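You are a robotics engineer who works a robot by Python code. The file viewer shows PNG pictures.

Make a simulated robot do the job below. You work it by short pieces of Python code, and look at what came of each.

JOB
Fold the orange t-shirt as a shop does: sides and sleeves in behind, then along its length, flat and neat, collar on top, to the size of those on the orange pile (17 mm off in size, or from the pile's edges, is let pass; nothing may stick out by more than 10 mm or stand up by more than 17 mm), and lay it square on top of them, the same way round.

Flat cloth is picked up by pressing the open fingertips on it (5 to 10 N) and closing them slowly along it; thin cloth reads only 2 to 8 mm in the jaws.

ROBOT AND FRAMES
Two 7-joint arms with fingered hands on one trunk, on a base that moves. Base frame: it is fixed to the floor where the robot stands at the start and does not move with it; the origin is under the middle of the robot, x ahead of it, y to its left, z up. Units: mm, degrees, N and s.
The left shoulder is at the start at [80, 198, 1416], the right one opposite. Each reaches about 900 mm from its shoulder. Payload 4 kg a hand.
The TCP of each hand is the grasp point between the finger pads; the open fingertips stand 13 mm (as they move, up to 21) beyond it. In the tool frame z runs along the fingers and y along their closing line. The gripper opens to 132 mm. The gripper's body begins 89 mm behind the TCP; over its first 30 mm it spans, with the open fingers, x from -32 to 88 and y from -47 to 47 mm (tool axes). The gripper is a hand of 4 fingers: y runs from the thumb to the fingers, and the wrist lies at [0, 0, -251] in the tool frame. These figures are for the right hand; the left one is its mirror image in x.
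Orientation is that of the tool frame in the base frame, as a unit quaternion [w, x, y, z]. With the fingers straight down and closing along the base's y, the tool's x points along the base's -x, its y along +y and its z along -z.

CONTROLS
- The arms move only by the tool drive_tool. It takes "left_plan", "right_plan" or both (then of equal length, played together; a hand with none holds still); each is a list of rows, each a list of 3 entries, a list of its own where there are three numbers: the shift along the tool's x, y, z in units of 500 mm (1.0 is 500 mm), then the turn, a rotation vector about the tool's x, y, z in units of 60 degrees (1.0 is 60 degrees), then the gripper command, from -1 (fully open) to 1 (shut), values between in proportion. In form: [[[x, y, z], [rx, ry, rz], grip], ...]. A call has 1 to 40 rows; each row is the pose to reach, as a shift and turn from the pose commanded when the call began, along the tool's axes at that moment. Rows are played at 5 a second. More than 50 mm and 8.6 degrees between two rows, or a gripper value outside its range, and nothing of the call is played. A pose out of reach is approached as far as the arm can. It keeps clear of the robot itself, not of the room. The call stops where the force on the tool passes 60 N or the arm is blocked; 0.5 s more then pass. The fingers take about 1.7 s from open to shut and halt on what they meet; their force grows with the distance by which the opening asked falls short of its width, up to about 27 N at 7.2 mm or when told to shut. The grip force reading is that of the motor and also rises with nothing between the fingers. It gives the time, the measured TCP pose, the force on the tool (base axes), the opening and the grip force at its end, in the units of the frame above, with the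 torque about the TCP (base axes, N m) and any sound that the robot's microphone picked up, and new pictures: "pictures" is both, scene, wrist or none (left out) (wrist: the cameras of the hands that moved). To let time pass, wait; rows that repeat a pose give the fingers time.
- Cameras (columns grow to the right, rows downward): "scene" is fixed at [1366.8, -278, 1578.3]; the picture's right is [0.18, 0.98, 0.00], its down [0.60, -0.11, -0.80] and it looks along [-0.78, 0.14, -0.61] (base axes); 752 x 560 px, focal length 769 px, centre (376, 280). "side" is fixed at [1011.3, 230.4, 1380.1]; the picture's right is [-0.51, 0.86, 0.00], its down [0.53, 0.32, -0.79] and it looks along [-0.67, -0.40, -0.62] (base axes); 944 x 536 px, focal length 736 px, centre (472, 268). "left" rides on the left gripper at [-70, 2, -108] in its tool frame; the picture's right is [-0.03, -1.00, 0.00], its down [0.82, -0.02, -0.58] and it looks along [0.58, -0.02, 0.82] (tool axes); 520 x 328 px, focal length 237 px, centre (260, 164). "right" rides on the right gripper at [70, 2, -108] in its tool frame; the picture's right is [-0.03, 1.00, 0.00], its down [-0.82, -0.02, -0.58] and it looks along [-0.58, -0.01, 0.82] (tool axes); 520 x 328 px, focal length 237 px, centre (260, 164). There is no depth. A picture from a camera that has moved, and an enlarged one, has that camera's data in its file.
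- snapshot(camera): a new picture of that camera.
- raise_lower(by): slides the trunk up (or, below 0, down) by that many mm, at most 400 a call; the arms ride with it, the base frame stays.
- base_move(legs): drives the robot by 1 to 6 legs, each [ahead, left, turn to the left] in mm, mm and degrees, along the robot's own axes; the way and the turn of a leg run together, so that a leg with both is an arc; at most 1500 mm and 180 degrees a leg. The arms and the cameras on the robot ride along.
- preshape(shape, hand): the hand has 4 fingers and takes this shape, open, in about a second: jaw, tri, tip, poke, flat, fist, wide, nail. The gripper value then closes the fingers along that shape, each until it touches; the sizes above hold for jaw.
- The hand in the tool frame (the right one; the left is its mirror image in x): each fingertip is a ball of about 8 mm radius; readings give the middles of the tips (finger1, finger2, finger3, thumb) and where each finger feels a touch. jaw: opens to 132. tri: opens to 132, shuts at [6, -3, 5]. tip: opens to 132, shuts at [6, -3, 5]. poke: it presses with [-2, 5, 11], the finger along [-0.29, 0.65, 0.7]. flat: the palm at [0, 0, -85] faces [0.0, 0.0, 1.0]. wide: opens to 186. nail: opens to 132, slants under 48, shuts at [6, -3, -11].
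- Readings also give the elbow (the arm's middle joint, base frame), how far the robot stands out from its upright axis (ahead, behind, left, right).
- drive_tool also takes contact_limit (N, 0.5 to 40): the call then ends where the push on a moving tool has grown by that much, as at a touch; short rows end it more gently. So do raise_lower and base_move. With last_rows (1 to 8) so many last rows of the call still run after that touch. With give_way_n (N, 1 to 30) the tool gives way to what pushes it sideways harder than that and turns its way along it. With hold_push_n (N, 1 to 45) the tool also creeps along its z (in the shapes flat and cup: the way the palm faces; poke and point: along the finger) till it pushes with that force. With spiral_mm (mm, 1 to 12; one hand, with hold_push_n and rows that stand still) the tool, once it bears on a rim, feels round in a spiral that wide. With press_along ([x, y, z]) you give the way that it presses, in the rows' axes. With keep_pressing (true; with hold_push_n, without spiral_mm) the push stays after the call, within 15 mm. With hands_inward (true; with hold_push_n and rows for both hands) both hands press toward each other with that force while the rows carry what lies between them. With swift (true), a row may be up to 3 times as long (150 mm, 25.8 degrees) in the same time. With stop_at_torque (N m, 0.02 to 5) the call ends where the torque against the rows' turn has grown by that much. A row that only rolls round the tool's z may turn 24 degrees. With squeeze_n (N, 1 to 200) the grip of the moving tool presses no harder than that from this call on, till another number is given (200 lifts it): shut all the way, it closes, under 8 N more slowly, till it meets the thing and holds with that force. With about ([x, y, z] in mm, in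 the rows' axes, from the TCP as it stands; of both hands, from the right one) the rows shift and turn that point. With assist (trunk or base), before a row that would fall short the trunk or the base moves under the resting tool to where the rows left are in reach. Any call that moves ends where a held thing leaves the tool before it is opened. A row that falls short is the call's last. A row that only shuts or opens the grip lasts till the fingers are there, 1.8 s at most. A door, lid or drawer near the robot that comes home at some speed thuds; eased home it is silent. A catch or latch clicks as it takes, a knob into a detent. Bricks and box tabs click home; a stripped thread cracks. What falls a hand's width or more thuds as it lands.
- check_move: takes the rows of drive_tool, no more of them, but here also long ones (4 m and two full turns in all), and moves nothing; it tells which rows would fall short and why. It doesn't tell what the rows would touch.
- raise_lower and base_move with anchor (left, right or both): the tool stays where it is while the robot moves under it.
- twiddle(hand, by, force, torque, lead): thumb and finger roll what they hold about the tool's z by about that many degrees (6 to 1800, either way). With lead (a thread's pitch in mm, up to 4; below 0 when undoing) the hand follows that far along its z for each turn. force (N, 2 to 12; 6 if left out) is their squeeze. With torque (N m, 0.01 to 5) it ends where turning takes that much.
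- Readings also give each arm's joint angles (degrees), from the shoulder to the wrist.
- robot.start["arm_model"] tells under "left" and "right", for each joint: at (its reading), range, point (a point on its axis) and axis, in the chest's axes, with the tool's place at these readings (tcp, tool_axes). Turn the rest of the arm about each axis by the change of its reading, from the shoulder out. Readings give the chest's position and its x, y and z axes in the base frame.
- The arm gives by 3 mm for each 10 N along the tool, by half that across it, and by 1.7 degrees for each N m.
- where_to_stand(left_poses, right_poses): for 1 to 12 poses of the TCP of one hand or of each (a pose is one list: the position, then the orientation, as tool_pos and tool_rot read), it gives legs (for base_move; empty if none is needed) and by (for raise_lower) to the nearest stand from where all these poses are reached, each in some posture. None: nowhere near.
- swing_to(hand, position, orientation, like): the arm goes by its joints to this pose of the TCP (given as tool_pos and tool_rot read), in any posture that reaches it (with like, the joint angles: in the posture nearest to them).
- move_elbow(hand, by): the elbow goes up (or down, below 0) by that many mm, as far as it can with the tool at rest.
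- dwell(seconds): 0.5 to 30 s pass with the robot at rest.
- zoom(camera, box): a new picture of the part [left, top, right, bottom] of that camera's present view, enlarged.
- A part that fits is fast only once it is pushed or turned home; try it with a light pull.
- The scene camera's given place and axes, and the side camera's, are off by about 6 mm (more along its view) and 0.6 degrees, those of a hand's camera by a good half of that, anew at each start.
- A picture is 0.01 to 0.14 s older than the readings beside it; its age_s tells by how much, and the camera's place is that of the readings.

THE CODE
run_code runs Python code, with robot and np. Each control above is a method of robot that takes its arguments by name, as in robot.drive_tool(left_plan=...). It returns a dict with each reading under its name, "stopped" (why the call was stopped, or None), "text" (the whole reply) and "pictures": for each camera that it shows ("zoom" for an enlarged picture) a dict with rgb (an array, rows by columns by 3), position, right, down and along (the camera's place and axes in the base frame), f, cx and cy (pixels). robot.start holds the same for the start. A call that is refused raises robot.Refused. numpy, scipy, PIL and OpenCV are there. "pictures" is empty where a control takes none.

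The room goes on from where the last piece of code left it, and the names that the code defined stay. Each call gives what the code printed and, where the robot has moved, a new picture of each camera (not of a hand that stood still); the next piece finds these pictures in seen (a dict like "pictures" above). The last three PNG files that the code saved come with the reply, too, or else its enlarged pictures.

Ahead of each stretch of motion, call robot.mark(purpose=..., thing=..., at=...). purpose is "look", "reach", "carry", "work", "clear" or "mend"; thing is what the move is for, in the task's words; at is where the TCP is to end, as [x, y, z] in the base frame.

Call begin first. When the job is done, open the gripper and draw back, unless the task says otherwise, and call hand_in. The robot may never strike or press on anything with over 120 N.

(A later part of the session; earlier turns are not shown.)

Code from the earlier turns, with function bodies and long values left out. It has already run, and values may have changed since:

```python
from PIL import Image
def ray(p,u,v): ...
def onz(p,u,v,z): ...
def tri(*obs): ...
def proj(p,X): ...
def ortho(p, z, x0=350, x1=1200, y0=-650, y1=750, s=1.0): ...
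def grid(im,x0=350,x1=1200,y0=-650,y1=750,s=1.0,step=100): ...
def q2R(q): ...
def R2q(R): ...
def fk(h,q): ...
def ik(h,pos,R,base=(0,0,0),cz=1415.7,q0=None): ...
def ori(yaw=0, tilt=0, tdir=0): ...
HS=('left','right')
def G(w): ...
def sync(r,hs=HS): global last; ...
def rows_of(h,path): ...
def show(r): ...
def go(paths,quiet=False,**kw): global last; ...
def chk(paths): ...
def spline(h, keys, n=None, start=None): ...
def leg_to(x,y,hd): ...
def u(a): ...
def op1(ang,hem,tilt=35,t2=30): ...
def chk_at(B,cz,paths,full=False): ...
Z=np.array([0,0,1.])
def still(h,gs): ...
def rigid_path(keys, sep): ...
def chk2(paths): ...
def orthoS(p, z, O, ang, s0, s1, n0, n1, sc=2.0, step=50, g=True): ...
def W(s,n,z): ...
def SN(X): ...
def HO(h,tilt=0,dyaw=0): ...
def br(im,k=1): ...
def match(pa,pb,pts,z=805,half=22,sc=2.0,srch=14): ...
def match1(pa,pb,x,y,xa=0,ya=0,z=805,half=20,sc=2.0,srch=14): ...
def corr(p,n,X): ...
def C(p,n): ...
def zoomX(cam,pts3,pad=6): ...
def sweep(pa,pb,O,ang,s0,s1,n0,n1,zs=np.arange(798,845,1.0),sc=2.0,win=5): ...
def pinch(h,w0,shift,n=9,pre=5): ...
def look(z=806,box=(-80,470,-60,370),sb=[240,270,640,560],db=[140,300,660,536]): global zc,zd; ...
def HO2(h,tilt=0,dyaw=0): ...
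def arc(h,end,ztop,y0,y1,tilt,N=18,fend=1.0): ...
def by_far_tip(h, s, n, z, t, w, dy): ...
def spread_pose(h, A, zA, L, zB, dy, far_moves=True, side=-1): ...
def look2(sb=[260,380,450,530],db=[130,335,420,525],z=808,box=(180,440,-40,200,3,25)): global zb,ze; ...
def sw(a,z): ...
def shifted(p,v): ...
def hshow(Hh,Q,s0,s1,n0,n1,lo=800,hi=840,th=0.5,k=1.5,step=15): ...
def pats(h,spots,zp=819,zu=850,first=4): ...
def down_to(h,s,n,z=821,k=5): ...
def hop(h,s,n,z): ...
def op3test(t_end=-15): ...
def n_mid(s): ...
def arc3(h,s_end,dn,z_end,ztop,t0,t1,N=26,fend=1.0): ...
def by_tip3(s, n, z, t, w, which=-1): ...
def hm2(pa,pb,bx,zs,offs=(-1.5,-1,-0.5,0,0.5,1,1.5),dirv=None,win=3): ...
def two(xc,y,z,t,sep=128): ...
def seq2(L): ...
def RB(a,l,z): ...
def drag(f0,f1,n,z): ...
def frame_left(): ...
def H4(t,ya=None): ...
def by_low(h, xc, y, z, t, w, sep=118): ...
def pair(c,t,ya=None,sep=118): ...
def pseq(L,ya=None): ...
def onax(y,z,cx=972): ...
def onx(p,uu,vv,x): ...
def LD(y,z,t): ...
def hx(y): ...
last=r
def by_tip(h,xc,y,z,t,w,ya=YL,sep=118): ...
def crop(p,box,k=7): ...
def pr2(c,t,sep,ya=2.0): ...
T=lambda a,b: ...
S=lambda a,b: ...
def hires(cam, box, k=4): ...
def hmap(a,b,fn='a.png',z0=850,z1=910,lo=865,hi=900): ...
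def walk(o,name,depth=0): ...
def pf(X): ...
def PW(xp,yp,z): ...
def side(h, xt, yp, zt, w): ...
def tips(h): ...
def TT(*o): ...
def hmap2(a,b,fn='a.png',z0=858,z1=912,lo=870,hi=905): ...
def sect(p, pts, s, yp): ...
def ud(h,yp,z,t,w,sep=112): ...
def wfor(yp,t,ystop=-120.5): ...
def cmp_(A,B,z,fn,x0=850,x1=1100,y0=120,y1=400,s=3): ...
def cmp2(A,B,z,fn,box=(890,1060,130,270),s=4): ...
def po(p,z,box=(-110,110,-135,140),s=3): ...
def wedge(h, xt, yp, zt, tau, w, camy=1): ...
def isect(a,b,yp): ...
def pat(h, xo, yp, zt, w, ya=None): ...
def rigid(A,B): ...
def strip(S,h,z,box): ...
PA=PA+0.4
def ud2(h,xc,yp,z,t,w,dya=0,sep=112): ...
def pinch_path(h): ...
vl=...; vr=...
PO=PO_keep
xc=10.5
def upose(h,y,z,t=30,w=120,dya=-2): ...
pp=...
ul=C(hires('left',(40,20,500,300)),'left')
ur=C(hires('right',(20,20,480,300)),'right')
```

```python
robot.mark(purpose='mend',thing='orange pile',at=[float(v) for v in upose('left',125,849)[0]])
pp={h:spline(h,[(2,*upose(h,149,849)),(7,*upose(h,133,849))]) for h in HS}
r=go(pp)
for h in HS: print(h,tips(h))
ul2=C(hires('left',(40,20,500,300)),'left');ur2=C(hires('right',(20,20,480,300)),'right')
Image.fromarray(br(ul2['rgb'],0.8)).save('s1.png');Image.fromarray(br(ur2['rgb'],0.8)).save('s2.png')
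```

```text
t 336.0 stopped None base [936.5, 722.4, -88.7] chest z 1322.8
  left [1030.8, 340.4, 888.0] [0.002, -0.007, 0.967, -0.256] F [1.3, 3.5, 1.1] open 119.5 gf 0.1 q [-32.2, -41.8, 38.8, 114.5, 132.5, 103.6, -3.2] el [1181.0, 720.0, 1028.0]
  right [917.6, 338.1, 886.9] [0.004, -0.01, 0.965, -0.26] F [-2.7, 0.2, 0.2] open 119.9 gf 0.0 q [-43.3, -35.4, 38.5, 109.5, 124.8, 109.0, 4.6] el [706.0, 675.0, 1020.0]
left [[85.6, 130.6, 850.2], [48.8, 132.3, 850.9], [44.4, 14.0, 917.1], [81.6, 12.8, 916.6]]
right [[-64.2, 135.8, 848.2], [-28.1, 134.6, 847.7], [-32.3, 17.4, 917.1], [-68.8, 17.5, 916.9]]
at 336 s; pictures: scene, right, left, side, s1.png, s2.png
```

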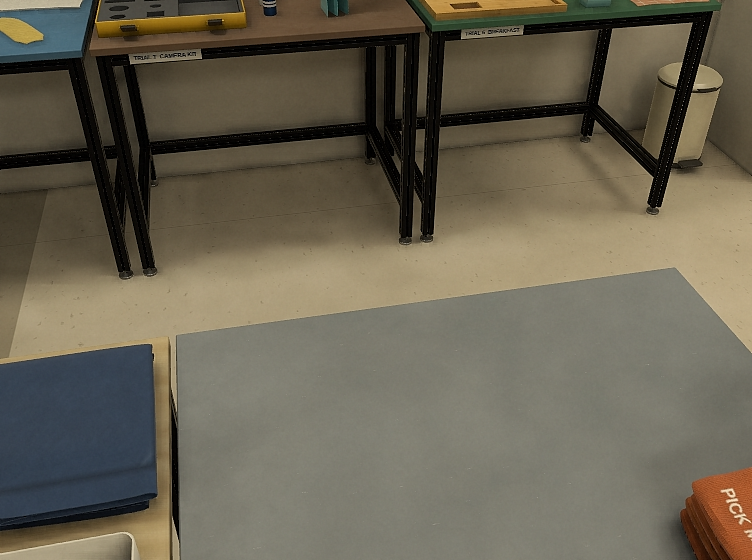

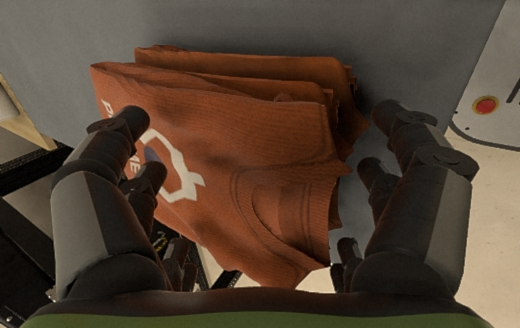

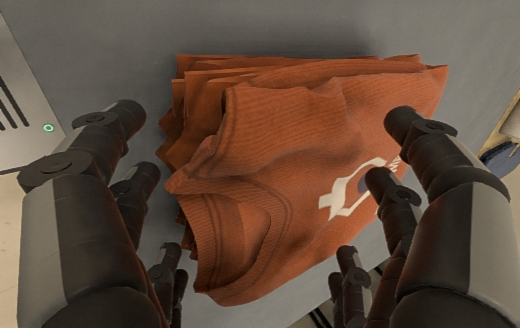

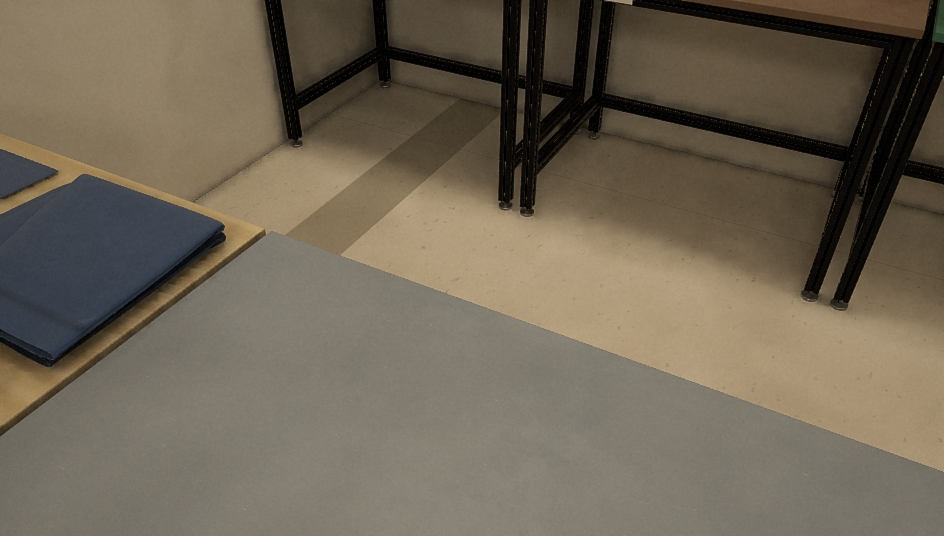

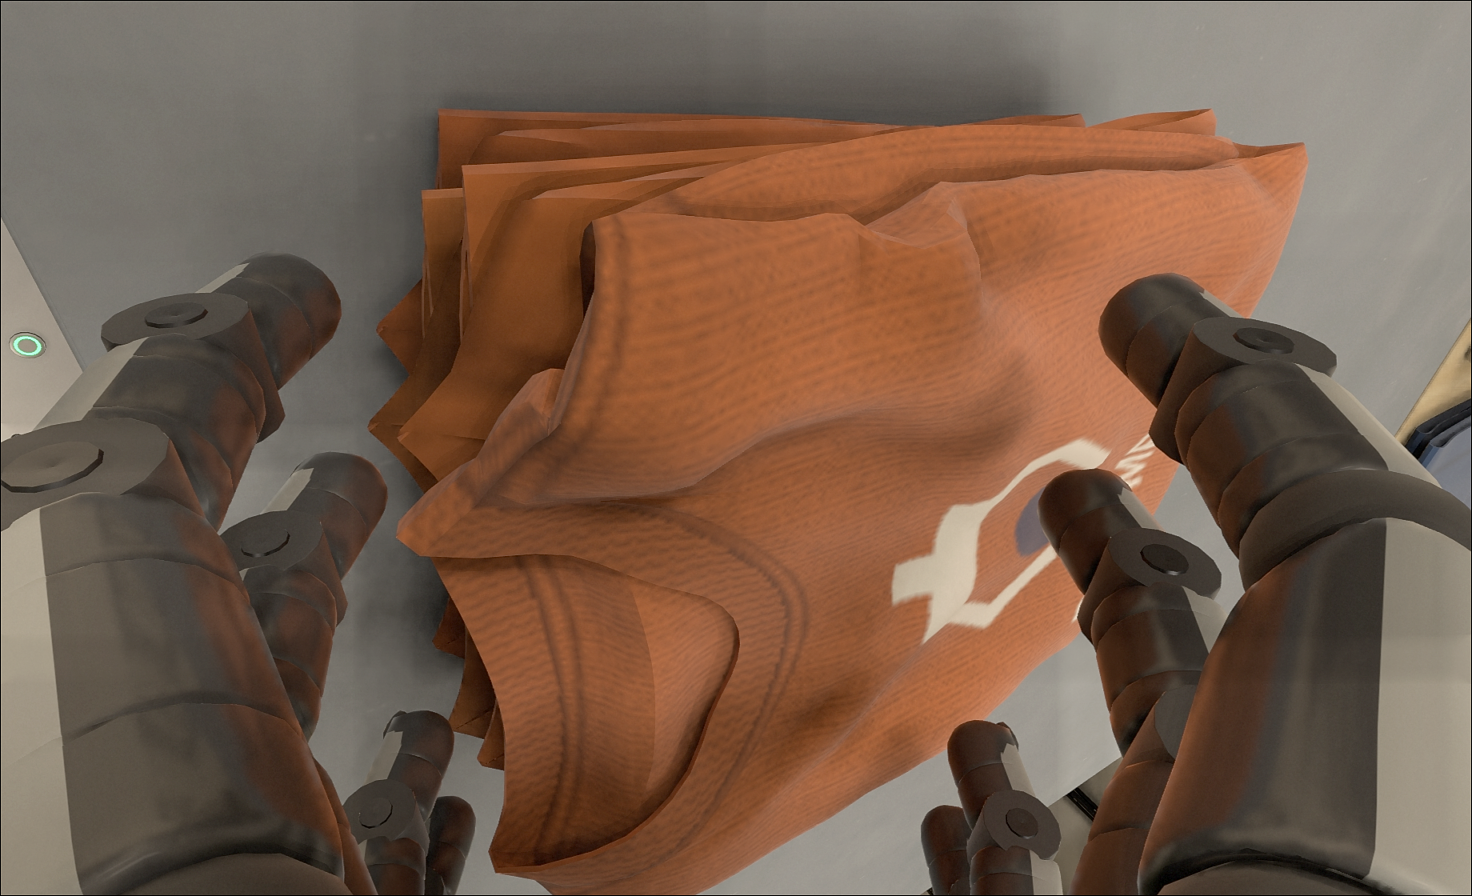

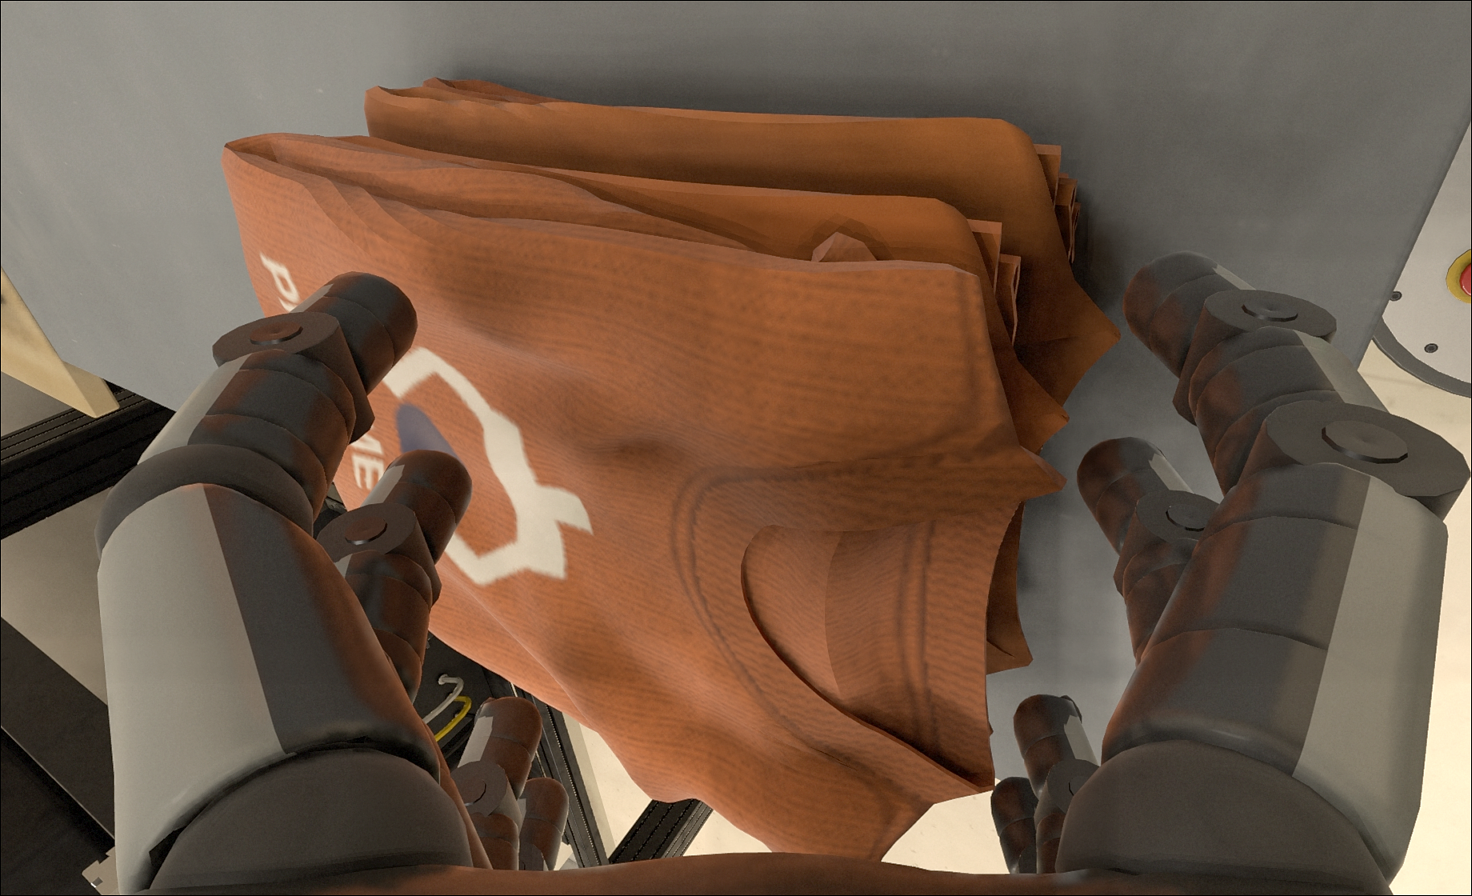

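```python
for k,(a_,b_) in {'slab near tip':((479,762),(1069,417)),'mid near tip':((450,725),(1119,336)),'mid far tip':((369,429),(1031,662)),'my far tip':((398,536),(993,787)),'my near tip':((492,868),(1065,487)),'neck':((739,637),(742,575)),'logo far':((895,565),(592,531)),'logo near':((893,605),(581,496))}.items(): print(k,TT((ul2,*a_,.8),(ur2,*b_,.8)))
for k,p,uv,z in (('slab far tip',ul2,(398,437),852.5),('slab far corner',ul2,(462,166),845.6),('mid far corner',ul2,(422,191),824),('bot far corner',ul2,(439,110),802.6),('bot far tip',ul2,(377,329),812),('nose far',ul2,(1305,145),880.4),('nose near',ur2,(224,147),876),('slab far fold',ul2,(1211,111),853),('slab near corner',ur2,(947,202),859),('mid near corner',ur2,(1012,124),838)):
    print(k,pf(onz(p,uv[0]/.8,uv[1]/.8,z)))
print('before: slab far fold',pf(onz(ul,1227/.8,132/.8,853)))
```

```text
slab near tip ([-41.5, 123.2, 852.7], [0.4, 0.4])
mid near tip ([-49.7, 126.8, 831.7], [0.4, 0.4])
mid far tip ([49.0, 123.4, 831.4], [0.4, 0.4])
my far tip ([51.3, 125.2, 871.1], [0.4, 0.4])
my near tip ([-44.2, 128.1, 878.9], [0.5, 0.5])
neck ([0.4, 64.1, 880.9], [0.2, 0.2])
logo far ([3.1, 19.7, 882.5], [0.3, 0.3])
logo near ([-9.3, 20.1, 884.2], [0.7, 0.7])
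slab far tip [58.3, 120.1]
slab far corner [100.9, 98.3]
mid far corner [91.8, 101.8]
bot far corner [101.2, 91.3]
bot far tip [61.2, 115.5]
nose far [86.9, -97.8]
nose near [-80.9, -92.8]
slab far fold [89.4, -101.5]
slab near corner [-80.6, 98.1]
mid near corner [-88.9, 102.0]
before: slab far fold [84.2, -87.2]
at 336 s; pictures: none, as the robot has not moved
```

```python
PO_prev,PA_prev=PO.copy(),PA
if abs(PA-3.082)<0.01:
    PO=PW(4.9,8.6,0)[:2].copy();PA=PA-1.8
print(PO,PA)
for h in HS: print(h,tips(h))
chk=robot.snapshot(camera='left');print(chk['text'][:200])
for k,(a_,b_) in {'slab near tip':((479,762),(1069,417)),'my far tip':((398,536),(993,787)),'my near tip':((492,868),(1065,487))}.items(): print(k,TT((ul2,*a_,.8),(ur2,*b_,.8)))
for k,p,uv,z in (('slab far tip',ul2,(398,437),852.5),('slab far corner',ul2,(462,166),845.6),('nose far',ul2,(1305,145),880.4),('nose near',ur2,(224,147),876),('slab far fold',ul2,(1211,111),853),('slab near corner',ur2,(947,202),859),('far sh',ul2,(594,221),886.7),('near sh',ur2,(976,274),882),('crimp edge',ul2,(940,182),878.6),('notch',ul2,(848,214),886),('hem bit',ur2,(835,232),869)):
    print(k,pf(onz(p,uv[0]/.8,uv[1]/.8,z)))
print('cams',[pf(p['position'])+[round(p['position'][2])] for p in (ul2,ur2)])
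for uv in ((560,690),(610,740),(632,785),(660,800),(697,800),(740,828),(775,852)):
    print(uv,[(z,pf(onz(ur2,uv[0]/.8,uv[1]/.8,z))) for z in (885,892,899)])
for uv in ((965,235),(950,250),(980,290),(900,300),(800,330),(680,330)):
    print('L',uv,[(z,pf(onz(ul2,uv[0]/.8,uv[1]/.8,z))) for z in (885,892,899)])
zl=robot.zoom(camera='left',box=[205,50,405,176])['pictures']['zoom']
Image.fromarray(br(zl['rgb'],2)).save('s1.png')
```

```text
[974.67708876 270.82229329] 1.2820637363551233
left [[76.8, 124.4, 850.2], [40.0, 125.0, 850.9], [39.3, 6.6, 917.1], [76.6, 6.6, 916.6]]
right [[-73.1, 125.0, 848.2], [-36.9, 124.9, 847.7], [-37.5, 7.6, 917.1], [-73.9, 6.5, 916.9]]
taken
slab near tip ([-50.0, 113.1, 852.7], [0.4, 0.4])
my far tip ([42.7, 118.0, 871.1], [0.4, 0.4])
my near tip ([-52.9, 117.9, 878.9], [0.5, 0.5])
slab far tip [49.9, 113.1]
slab far corner [93.2, 92.6]
nose far [85.3, -103.7]
nose near [-82.6, -104.1]
slab far fold [88.0, -107.4]
slab near corner [-88.2, 86.8]
far sh [95.2, 86.4]
near sh [-86.1, 99.5]
crimp edge [90.0, 17.0]
notch [90.1, 43.6]
hem bit [-83.9, 71.0]
cams [[127.1, 123.0, 978], [-127.5, 127.0, 985]]
(560, 690) [(885, [75.4, -16.4]), (892, [61.1, -6.3]), (899, [46.8, 3.8])]
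(610, 740) [(885, [89.3, 2.1]), (892, [74.0, 10.8]), (899, [58.8, 19.6])]
(632, 785) [(885, [110.7, 7.6]), (892, [93.9, 16.0]), (899, [77.2, 24.4])]
(660, 800) [(885, [109.8, 19.6]), (892, [93.1, 27.2]), (899, [76.5, 34.7])]
(697, 800) [(885, [96.2, 35.9]), (892, [80.5, 42.3]), (899, [64.7, 48.7])]
(740, 828) [(885, [98.4, 51.7]), (892, [82.5, 57.0]), (899, [66.6, 62.3])]
(775, 852) [(885, [100.8, 64.0]), (892, [84.8, 68.4]), (899, [68.7, 72.8])]
L (965, 235) [(885, [82.1, 15.0]), (892, [85.5, 23.1]), (899, [88.9, 31.2])]
L (950, 250) [(885, [79.8, 18.0]), (892, [83.4, 25.9]), (899, [86.9, 33.7])]
L (980, 290) [(885, [70.2, 7.4]), (892, [74.5, 16.0]), (899, [78.8, 24.7])]
L (900, 300) [(885, [72.2, 28.0]), (892, [76.4, 35.2]), (899, [80.5, 42.3])]
L (800, 330) [(885, [71.1, 49.9]), (892, [75.3, 55.4]), (899, [79.5, 60.9])]
L (680, 330) [(885, [76.1, 72.9]), (892, [80.0, 76.6]), (899, [83.8, 80.4])]
at 336 s; pictures: s1.png
```

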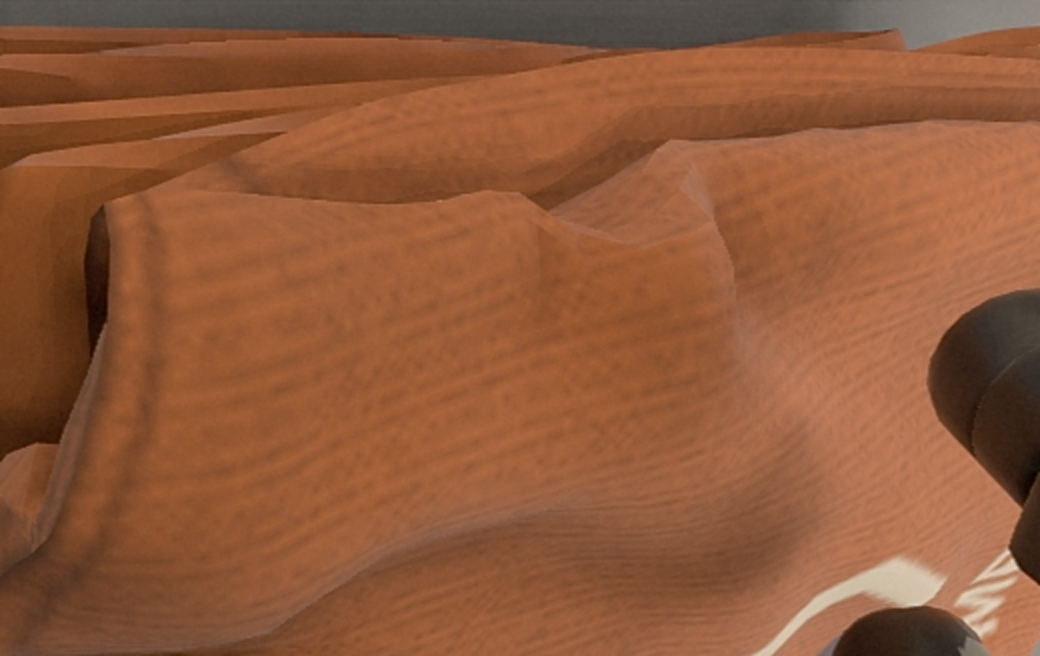

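```python
def fpose(h,xin,yf,zf,t,w=120):
    sg=1 if h=='left' else -1;d=u(PA+90);c,sn=np.cos(np.radians(t)),np.sin(np.radians(t))
    tip=PW(xin+sg*18,yf,zf)
    return (tip+(w/2+8)*(c*d-sn*Z)-5*(-sn*d-c*Z),H4(t,PA),G(w))
pp={'left':spline('left',[(2,*fpose('left',44,20,919,28)),(6,*fpose('left',83,25,908,15)),(10,*fpose('left',83,25,890,12))]),
    'right':spline('right',[(2,*fpose('right',-40,21,919,28)),(6,*fpose('right',-66,48,908,15)),(10,*fpose('right',-66,48,887,12))])}
if chk2(pp):
    robot.mark(purpose='work',thing='orange t-shirt',at=[float(v) for v in pp['left'][-1][0]])
    r=go(pp)
    for h in HS: print(h,tips(h))
    a=C(hires('left',(140,20,500,290)),'left');b=C(hires('right',(20,20,380,290)),'right')
    Image.fromarray(br(a['rgb'],0.8)).save('s1.png');Image.fromarray(br(b['rgb'],0.8)).save('s2.png')
```

```text
ok
t 338.5 stopped None base [936.5, 722.4, -88.7] chest z 1322.8
  left [1074.2, 365.5, 881.9] [-0.002, -0.008, 0.994, -0.105] F [0.9, 0.9, 1.5] open 119.5 gf 0.0 q [-16.9, -43.2, 51.0, 105.8, 131.5, 127.4, -30.0] el [1153.0, 702.0, 1039.0]
  right [886.8, 383.6, 877.9] [0.002, -0.014, 0.994, -0.105] F [-2.6, 0.5, 0.6] open 119.5 gf 0.1 q [-33.8, -39.8, 48.3, 105.5, 125.8, 130.6, -15.9] el [716.0, 676.0, 1033.0]
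left [[120.7, 157.4, 862.8], [83.9, 157.7, 863.7], [83.3, 24.8, 891.0], [120.6, 25.0, 890.4]]
right [[-103.4, 180.2, 858.6], [-67.2, 180.6, 858.1], [-66.8, 47.0, 886.3], [-103.1, 46.3, 887.2]]
at 339 s; pictures: scene, right, left, side, s1.png, s2.png
```

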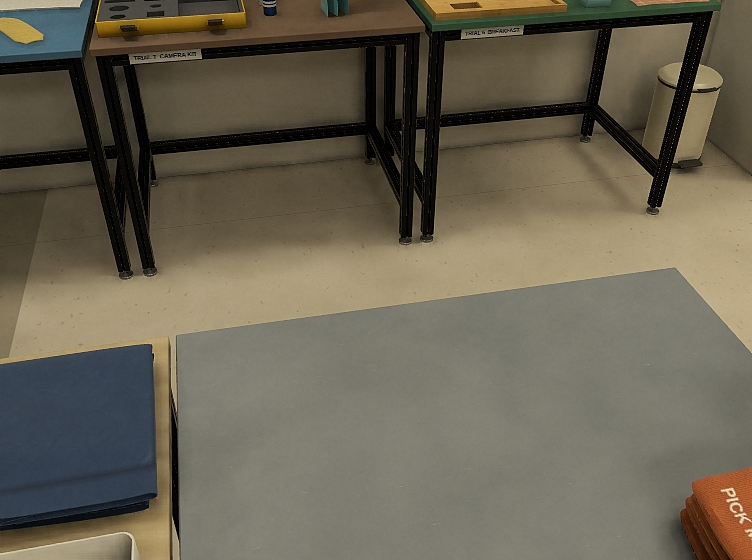

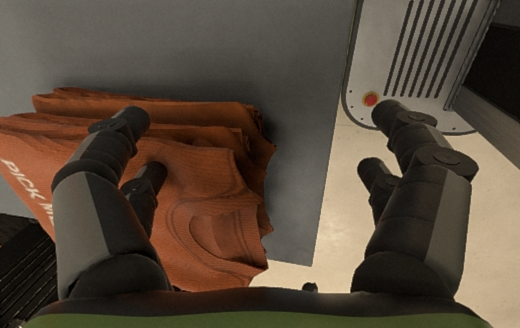

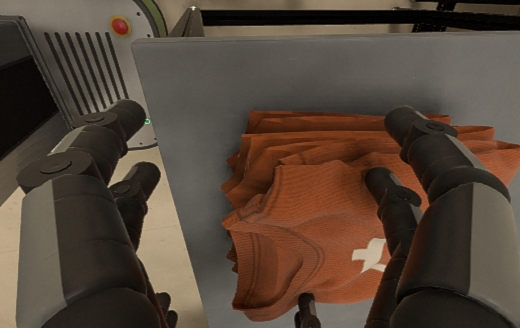

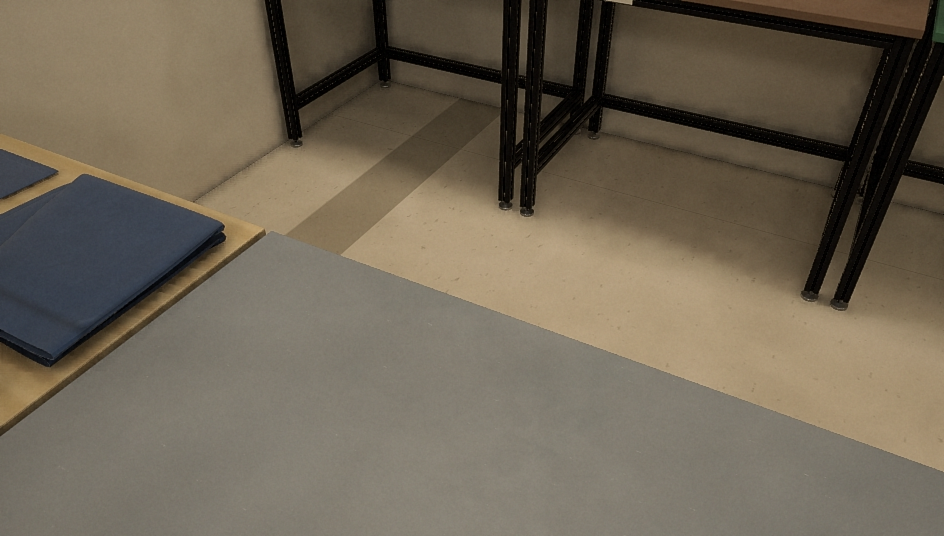

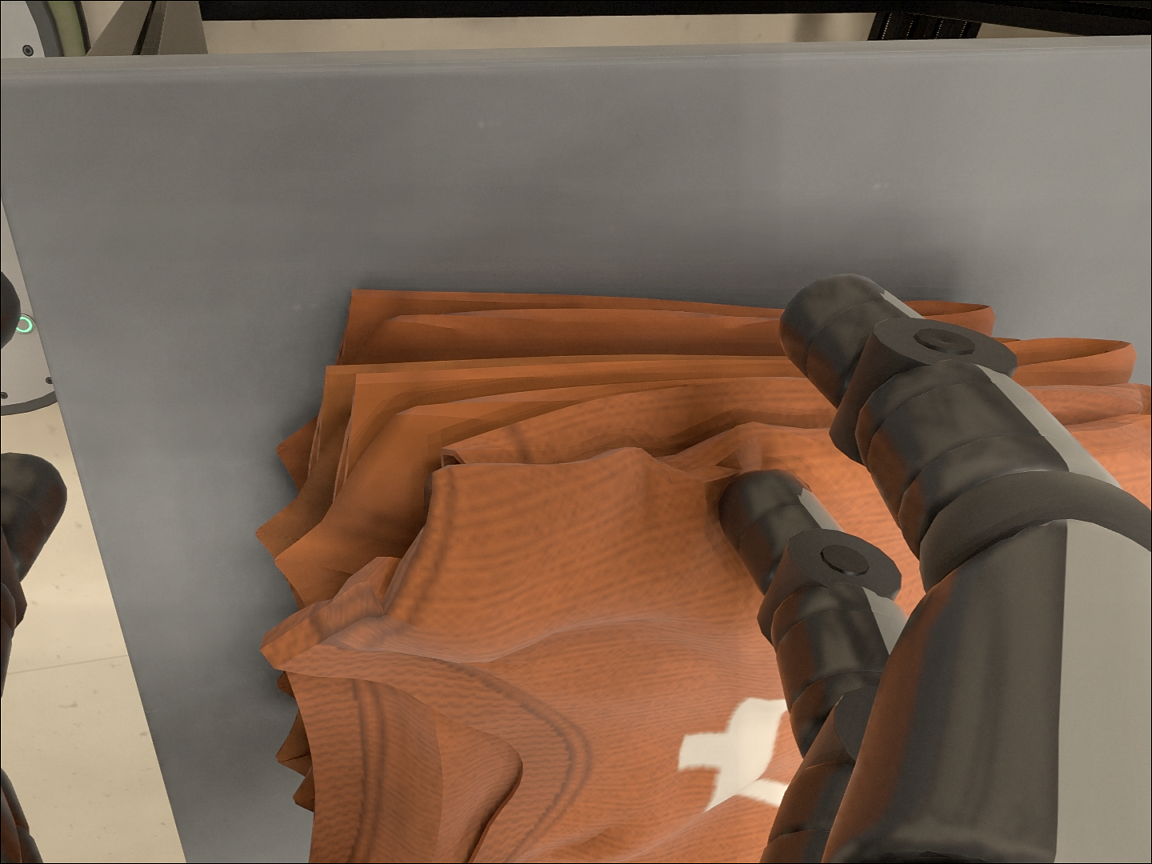

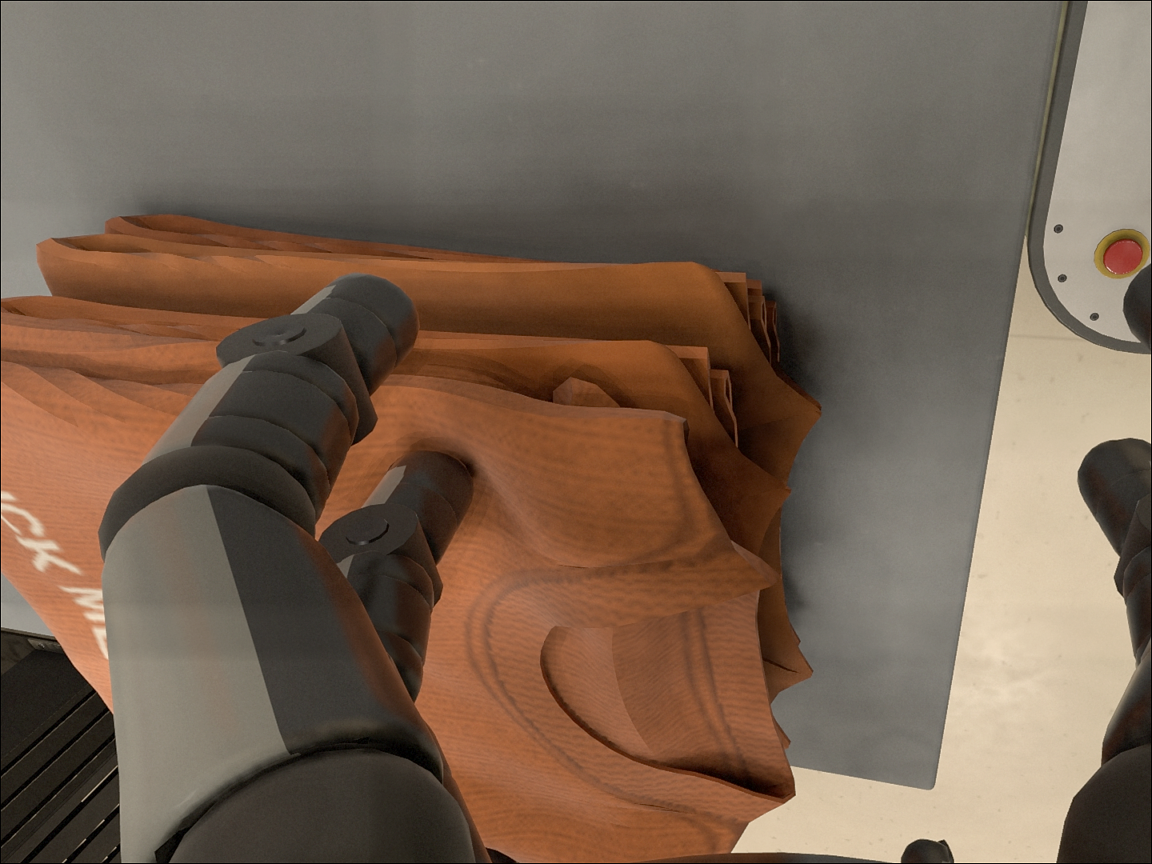

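```python
pp={'left':spline('left',[(2,*fpose('left',82,28,887,12)),(7,*fpose('left',81,42,886,12))]),
    'right':spline('right',[(4,*fpose('right',-66,48,880,12)),(7,*fpose('right',-66,48,878,12))])}
robot.mark(purpose='work',thing='orange t-shirt',at=[float(v) for v in pp['left'][-1][0]])
r=go(pp)
for h in HS: print(h,tips(h))
a2=C(hires('left',(140,20,500,290)),'left');b2=C(hires('right',(20,20,380,290)),'right')
Image.fromarray(br(a2['rgb'],0.8)).save('s1.png');Image.fromarray(br(b2['rgb'],0.8)).save('s2.png')
```

```text
t 340.6 stopped None base [936.5, 722.4, -88.7] chest z 1322.8
  left [1071.5, 382.9, 877.7] [-0.002, -0.008, 0.994, -0.105] F [0.6, -0.3, -0.1] open 119.5 gf 0.0 q [-18.7, -45.6, 49.2, 108.9, 132.1, 125.8, -27.2] el [1160.0, 718.0, 1040.0]
  right [887.3, 384.4, 869.8] [0.003, -0.013, 0.994, -0.108] F [-3.9, 1.3, 3.3] open 119.3 gf 0.1 q [-34.1, -39.3, 46.2, 105.9, 127.3, 128.0, -13.8] el [713.0, 679.0, 1031.0]
left [[118.3, 174.8, 858.6], [81.6, 175.1, 859.5], [81.0, 42.3, 886.8], [118.3, 42.5, 886.2]]
right [[-102.7, 180.9, 850.1], [-66.5, 181.3, 849.7], [-66.0, 48.5, 879.4], [-102.8, 47.2, 879.4]]
at 341 s; pictures: scene, right, left, side, s1.png, s2.png
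```

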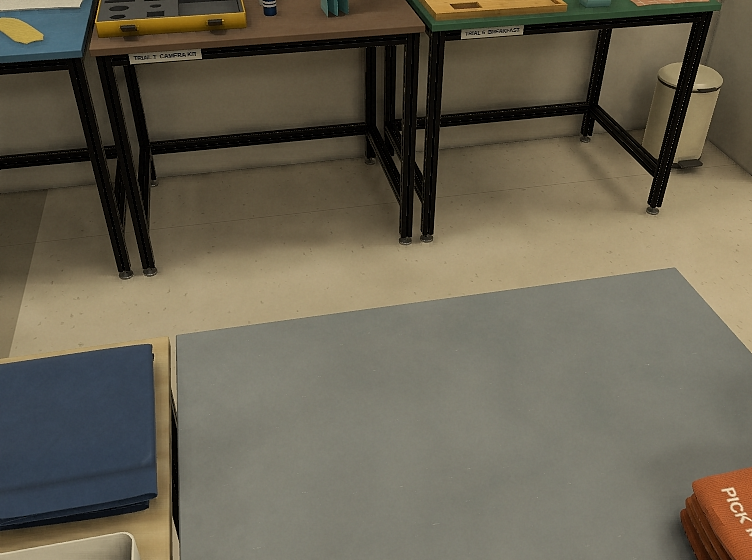

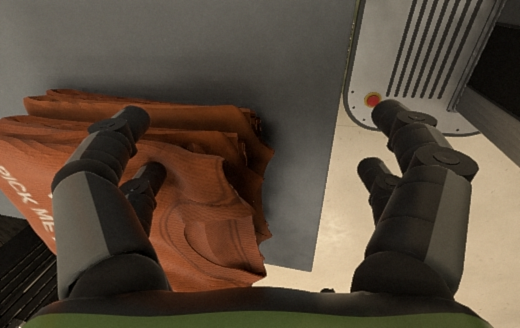

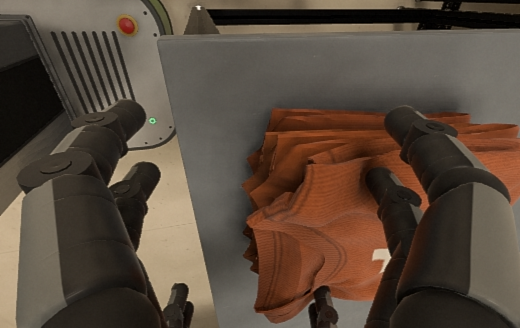

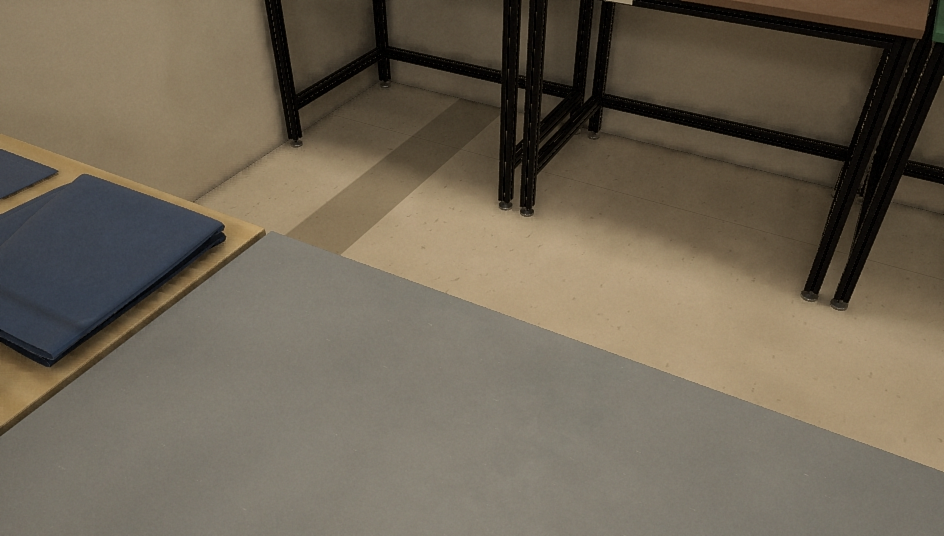

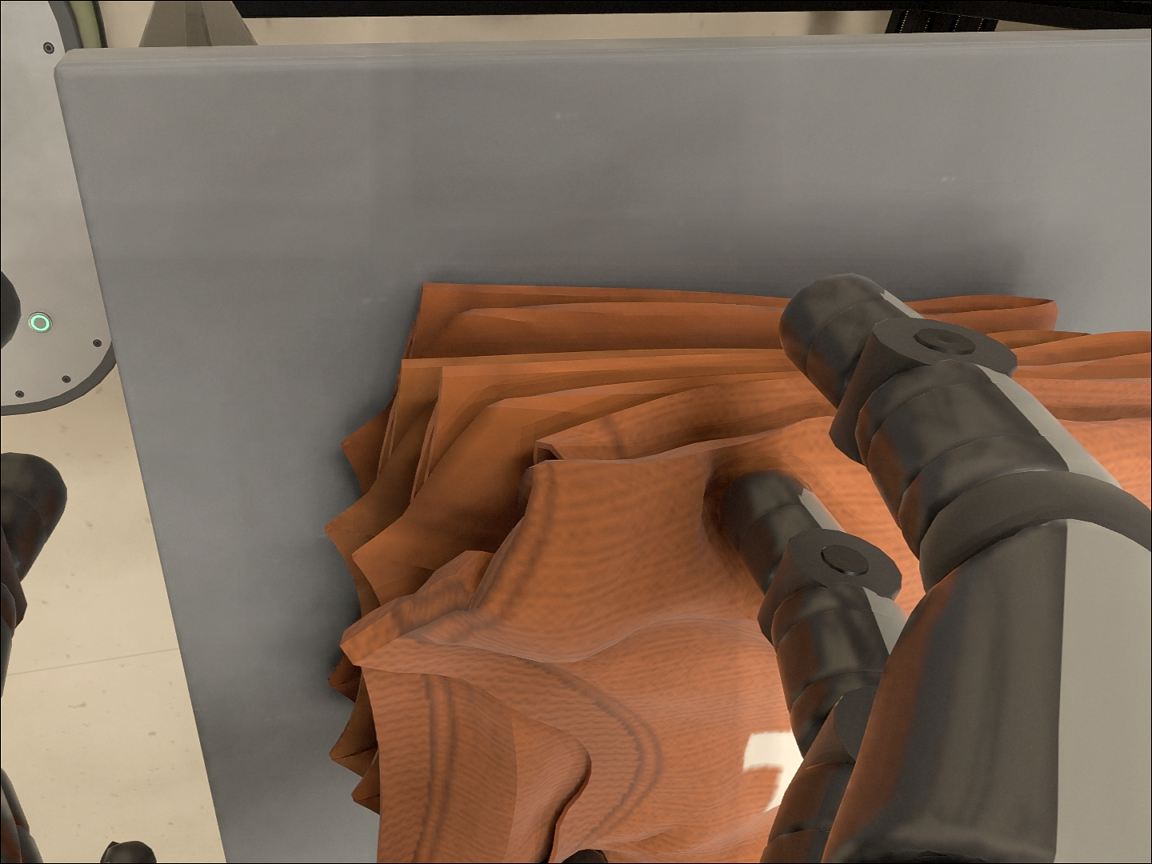

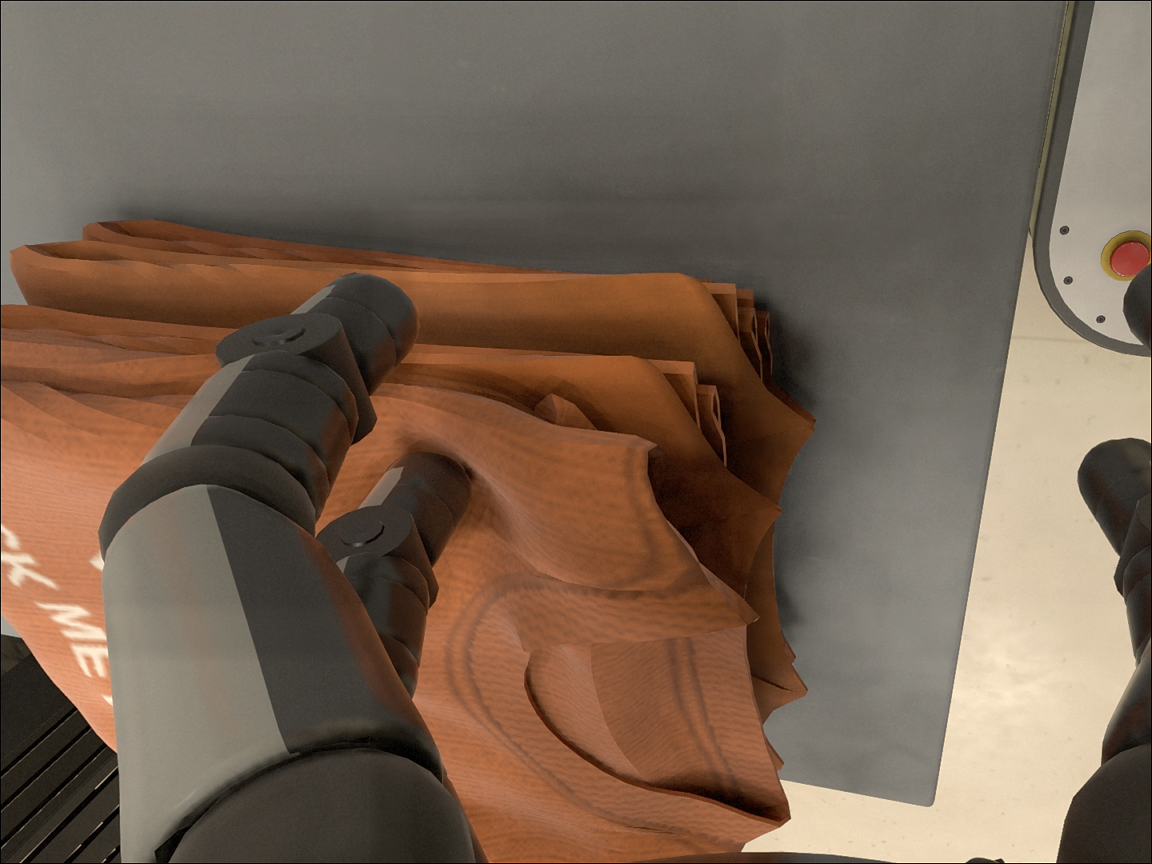

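```python
V=pair(PW(0,4,975),3,PA,215)
pp={'left':spline('left',[(3,*fpose('left',80,54,888,12)),(6,*fpose('left',80,64,900,12)),(8,*fpose('left',82,60,925,11)),(14,V['left'][0],V['left'][1],G(128))]),
    'right':spline('right',[(3,*fpose('right',-66,50,889,12)),(6,*fpose('right',-67,52,904,12)),(8,*fpose('right',-70,50,927,11)),(14,V['right'][0],V['right'][1],G(128))])}
if chk2(pp):
    robot.mark(purpose='clear',thing='orange t-shirt',at=[float(v) for v in V['left'][0]])
    r=go(pp)
    vl3=C(hires('left',(110,66,410,272)),'left');vr3=C(hires('right',(110,66,410,272)),'right')
    Image.fromarray(br(vl3['rgb'])).save('s1.png');Image.fromarray(br(vr3['rgb'])).save('s2.png')
    Image.fromarray(np.hstack([po(vl3,885,(-115,115,-135,140)),po(vr3,885,(-115,115,-135,140))])).save('s3.png')
```

```text
ok
t 344.5 stopped None base [936.5, 722.3, -88.7] chest z 1328.2
  left [1082.1, 275.5, 974.9] [-0.001, -0.011, 1.0, -0.024] F [0.4, -0.2, 0.8] open 126.4 gf 0.0 q [-10.3, -29.2, 84.2, 63.2, 113.7, 154.7, -55.9] el [1126.0, 572.0, 1115.0]
  right [866.1, 270.8, 974.0] [0.001, -0.012, 1.0, -0.027] F [-2.9, 0.3, 0.9] open 125.5 gf 0.1 q [-17.8, -24.4, 78.9, 65.0, 110.3, 157.9, -51.3] el [772.0, 554.0, 1107.0]
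at 345 s; pictures: scene, right, left, side, s1.png, s2.png, s3.png
```

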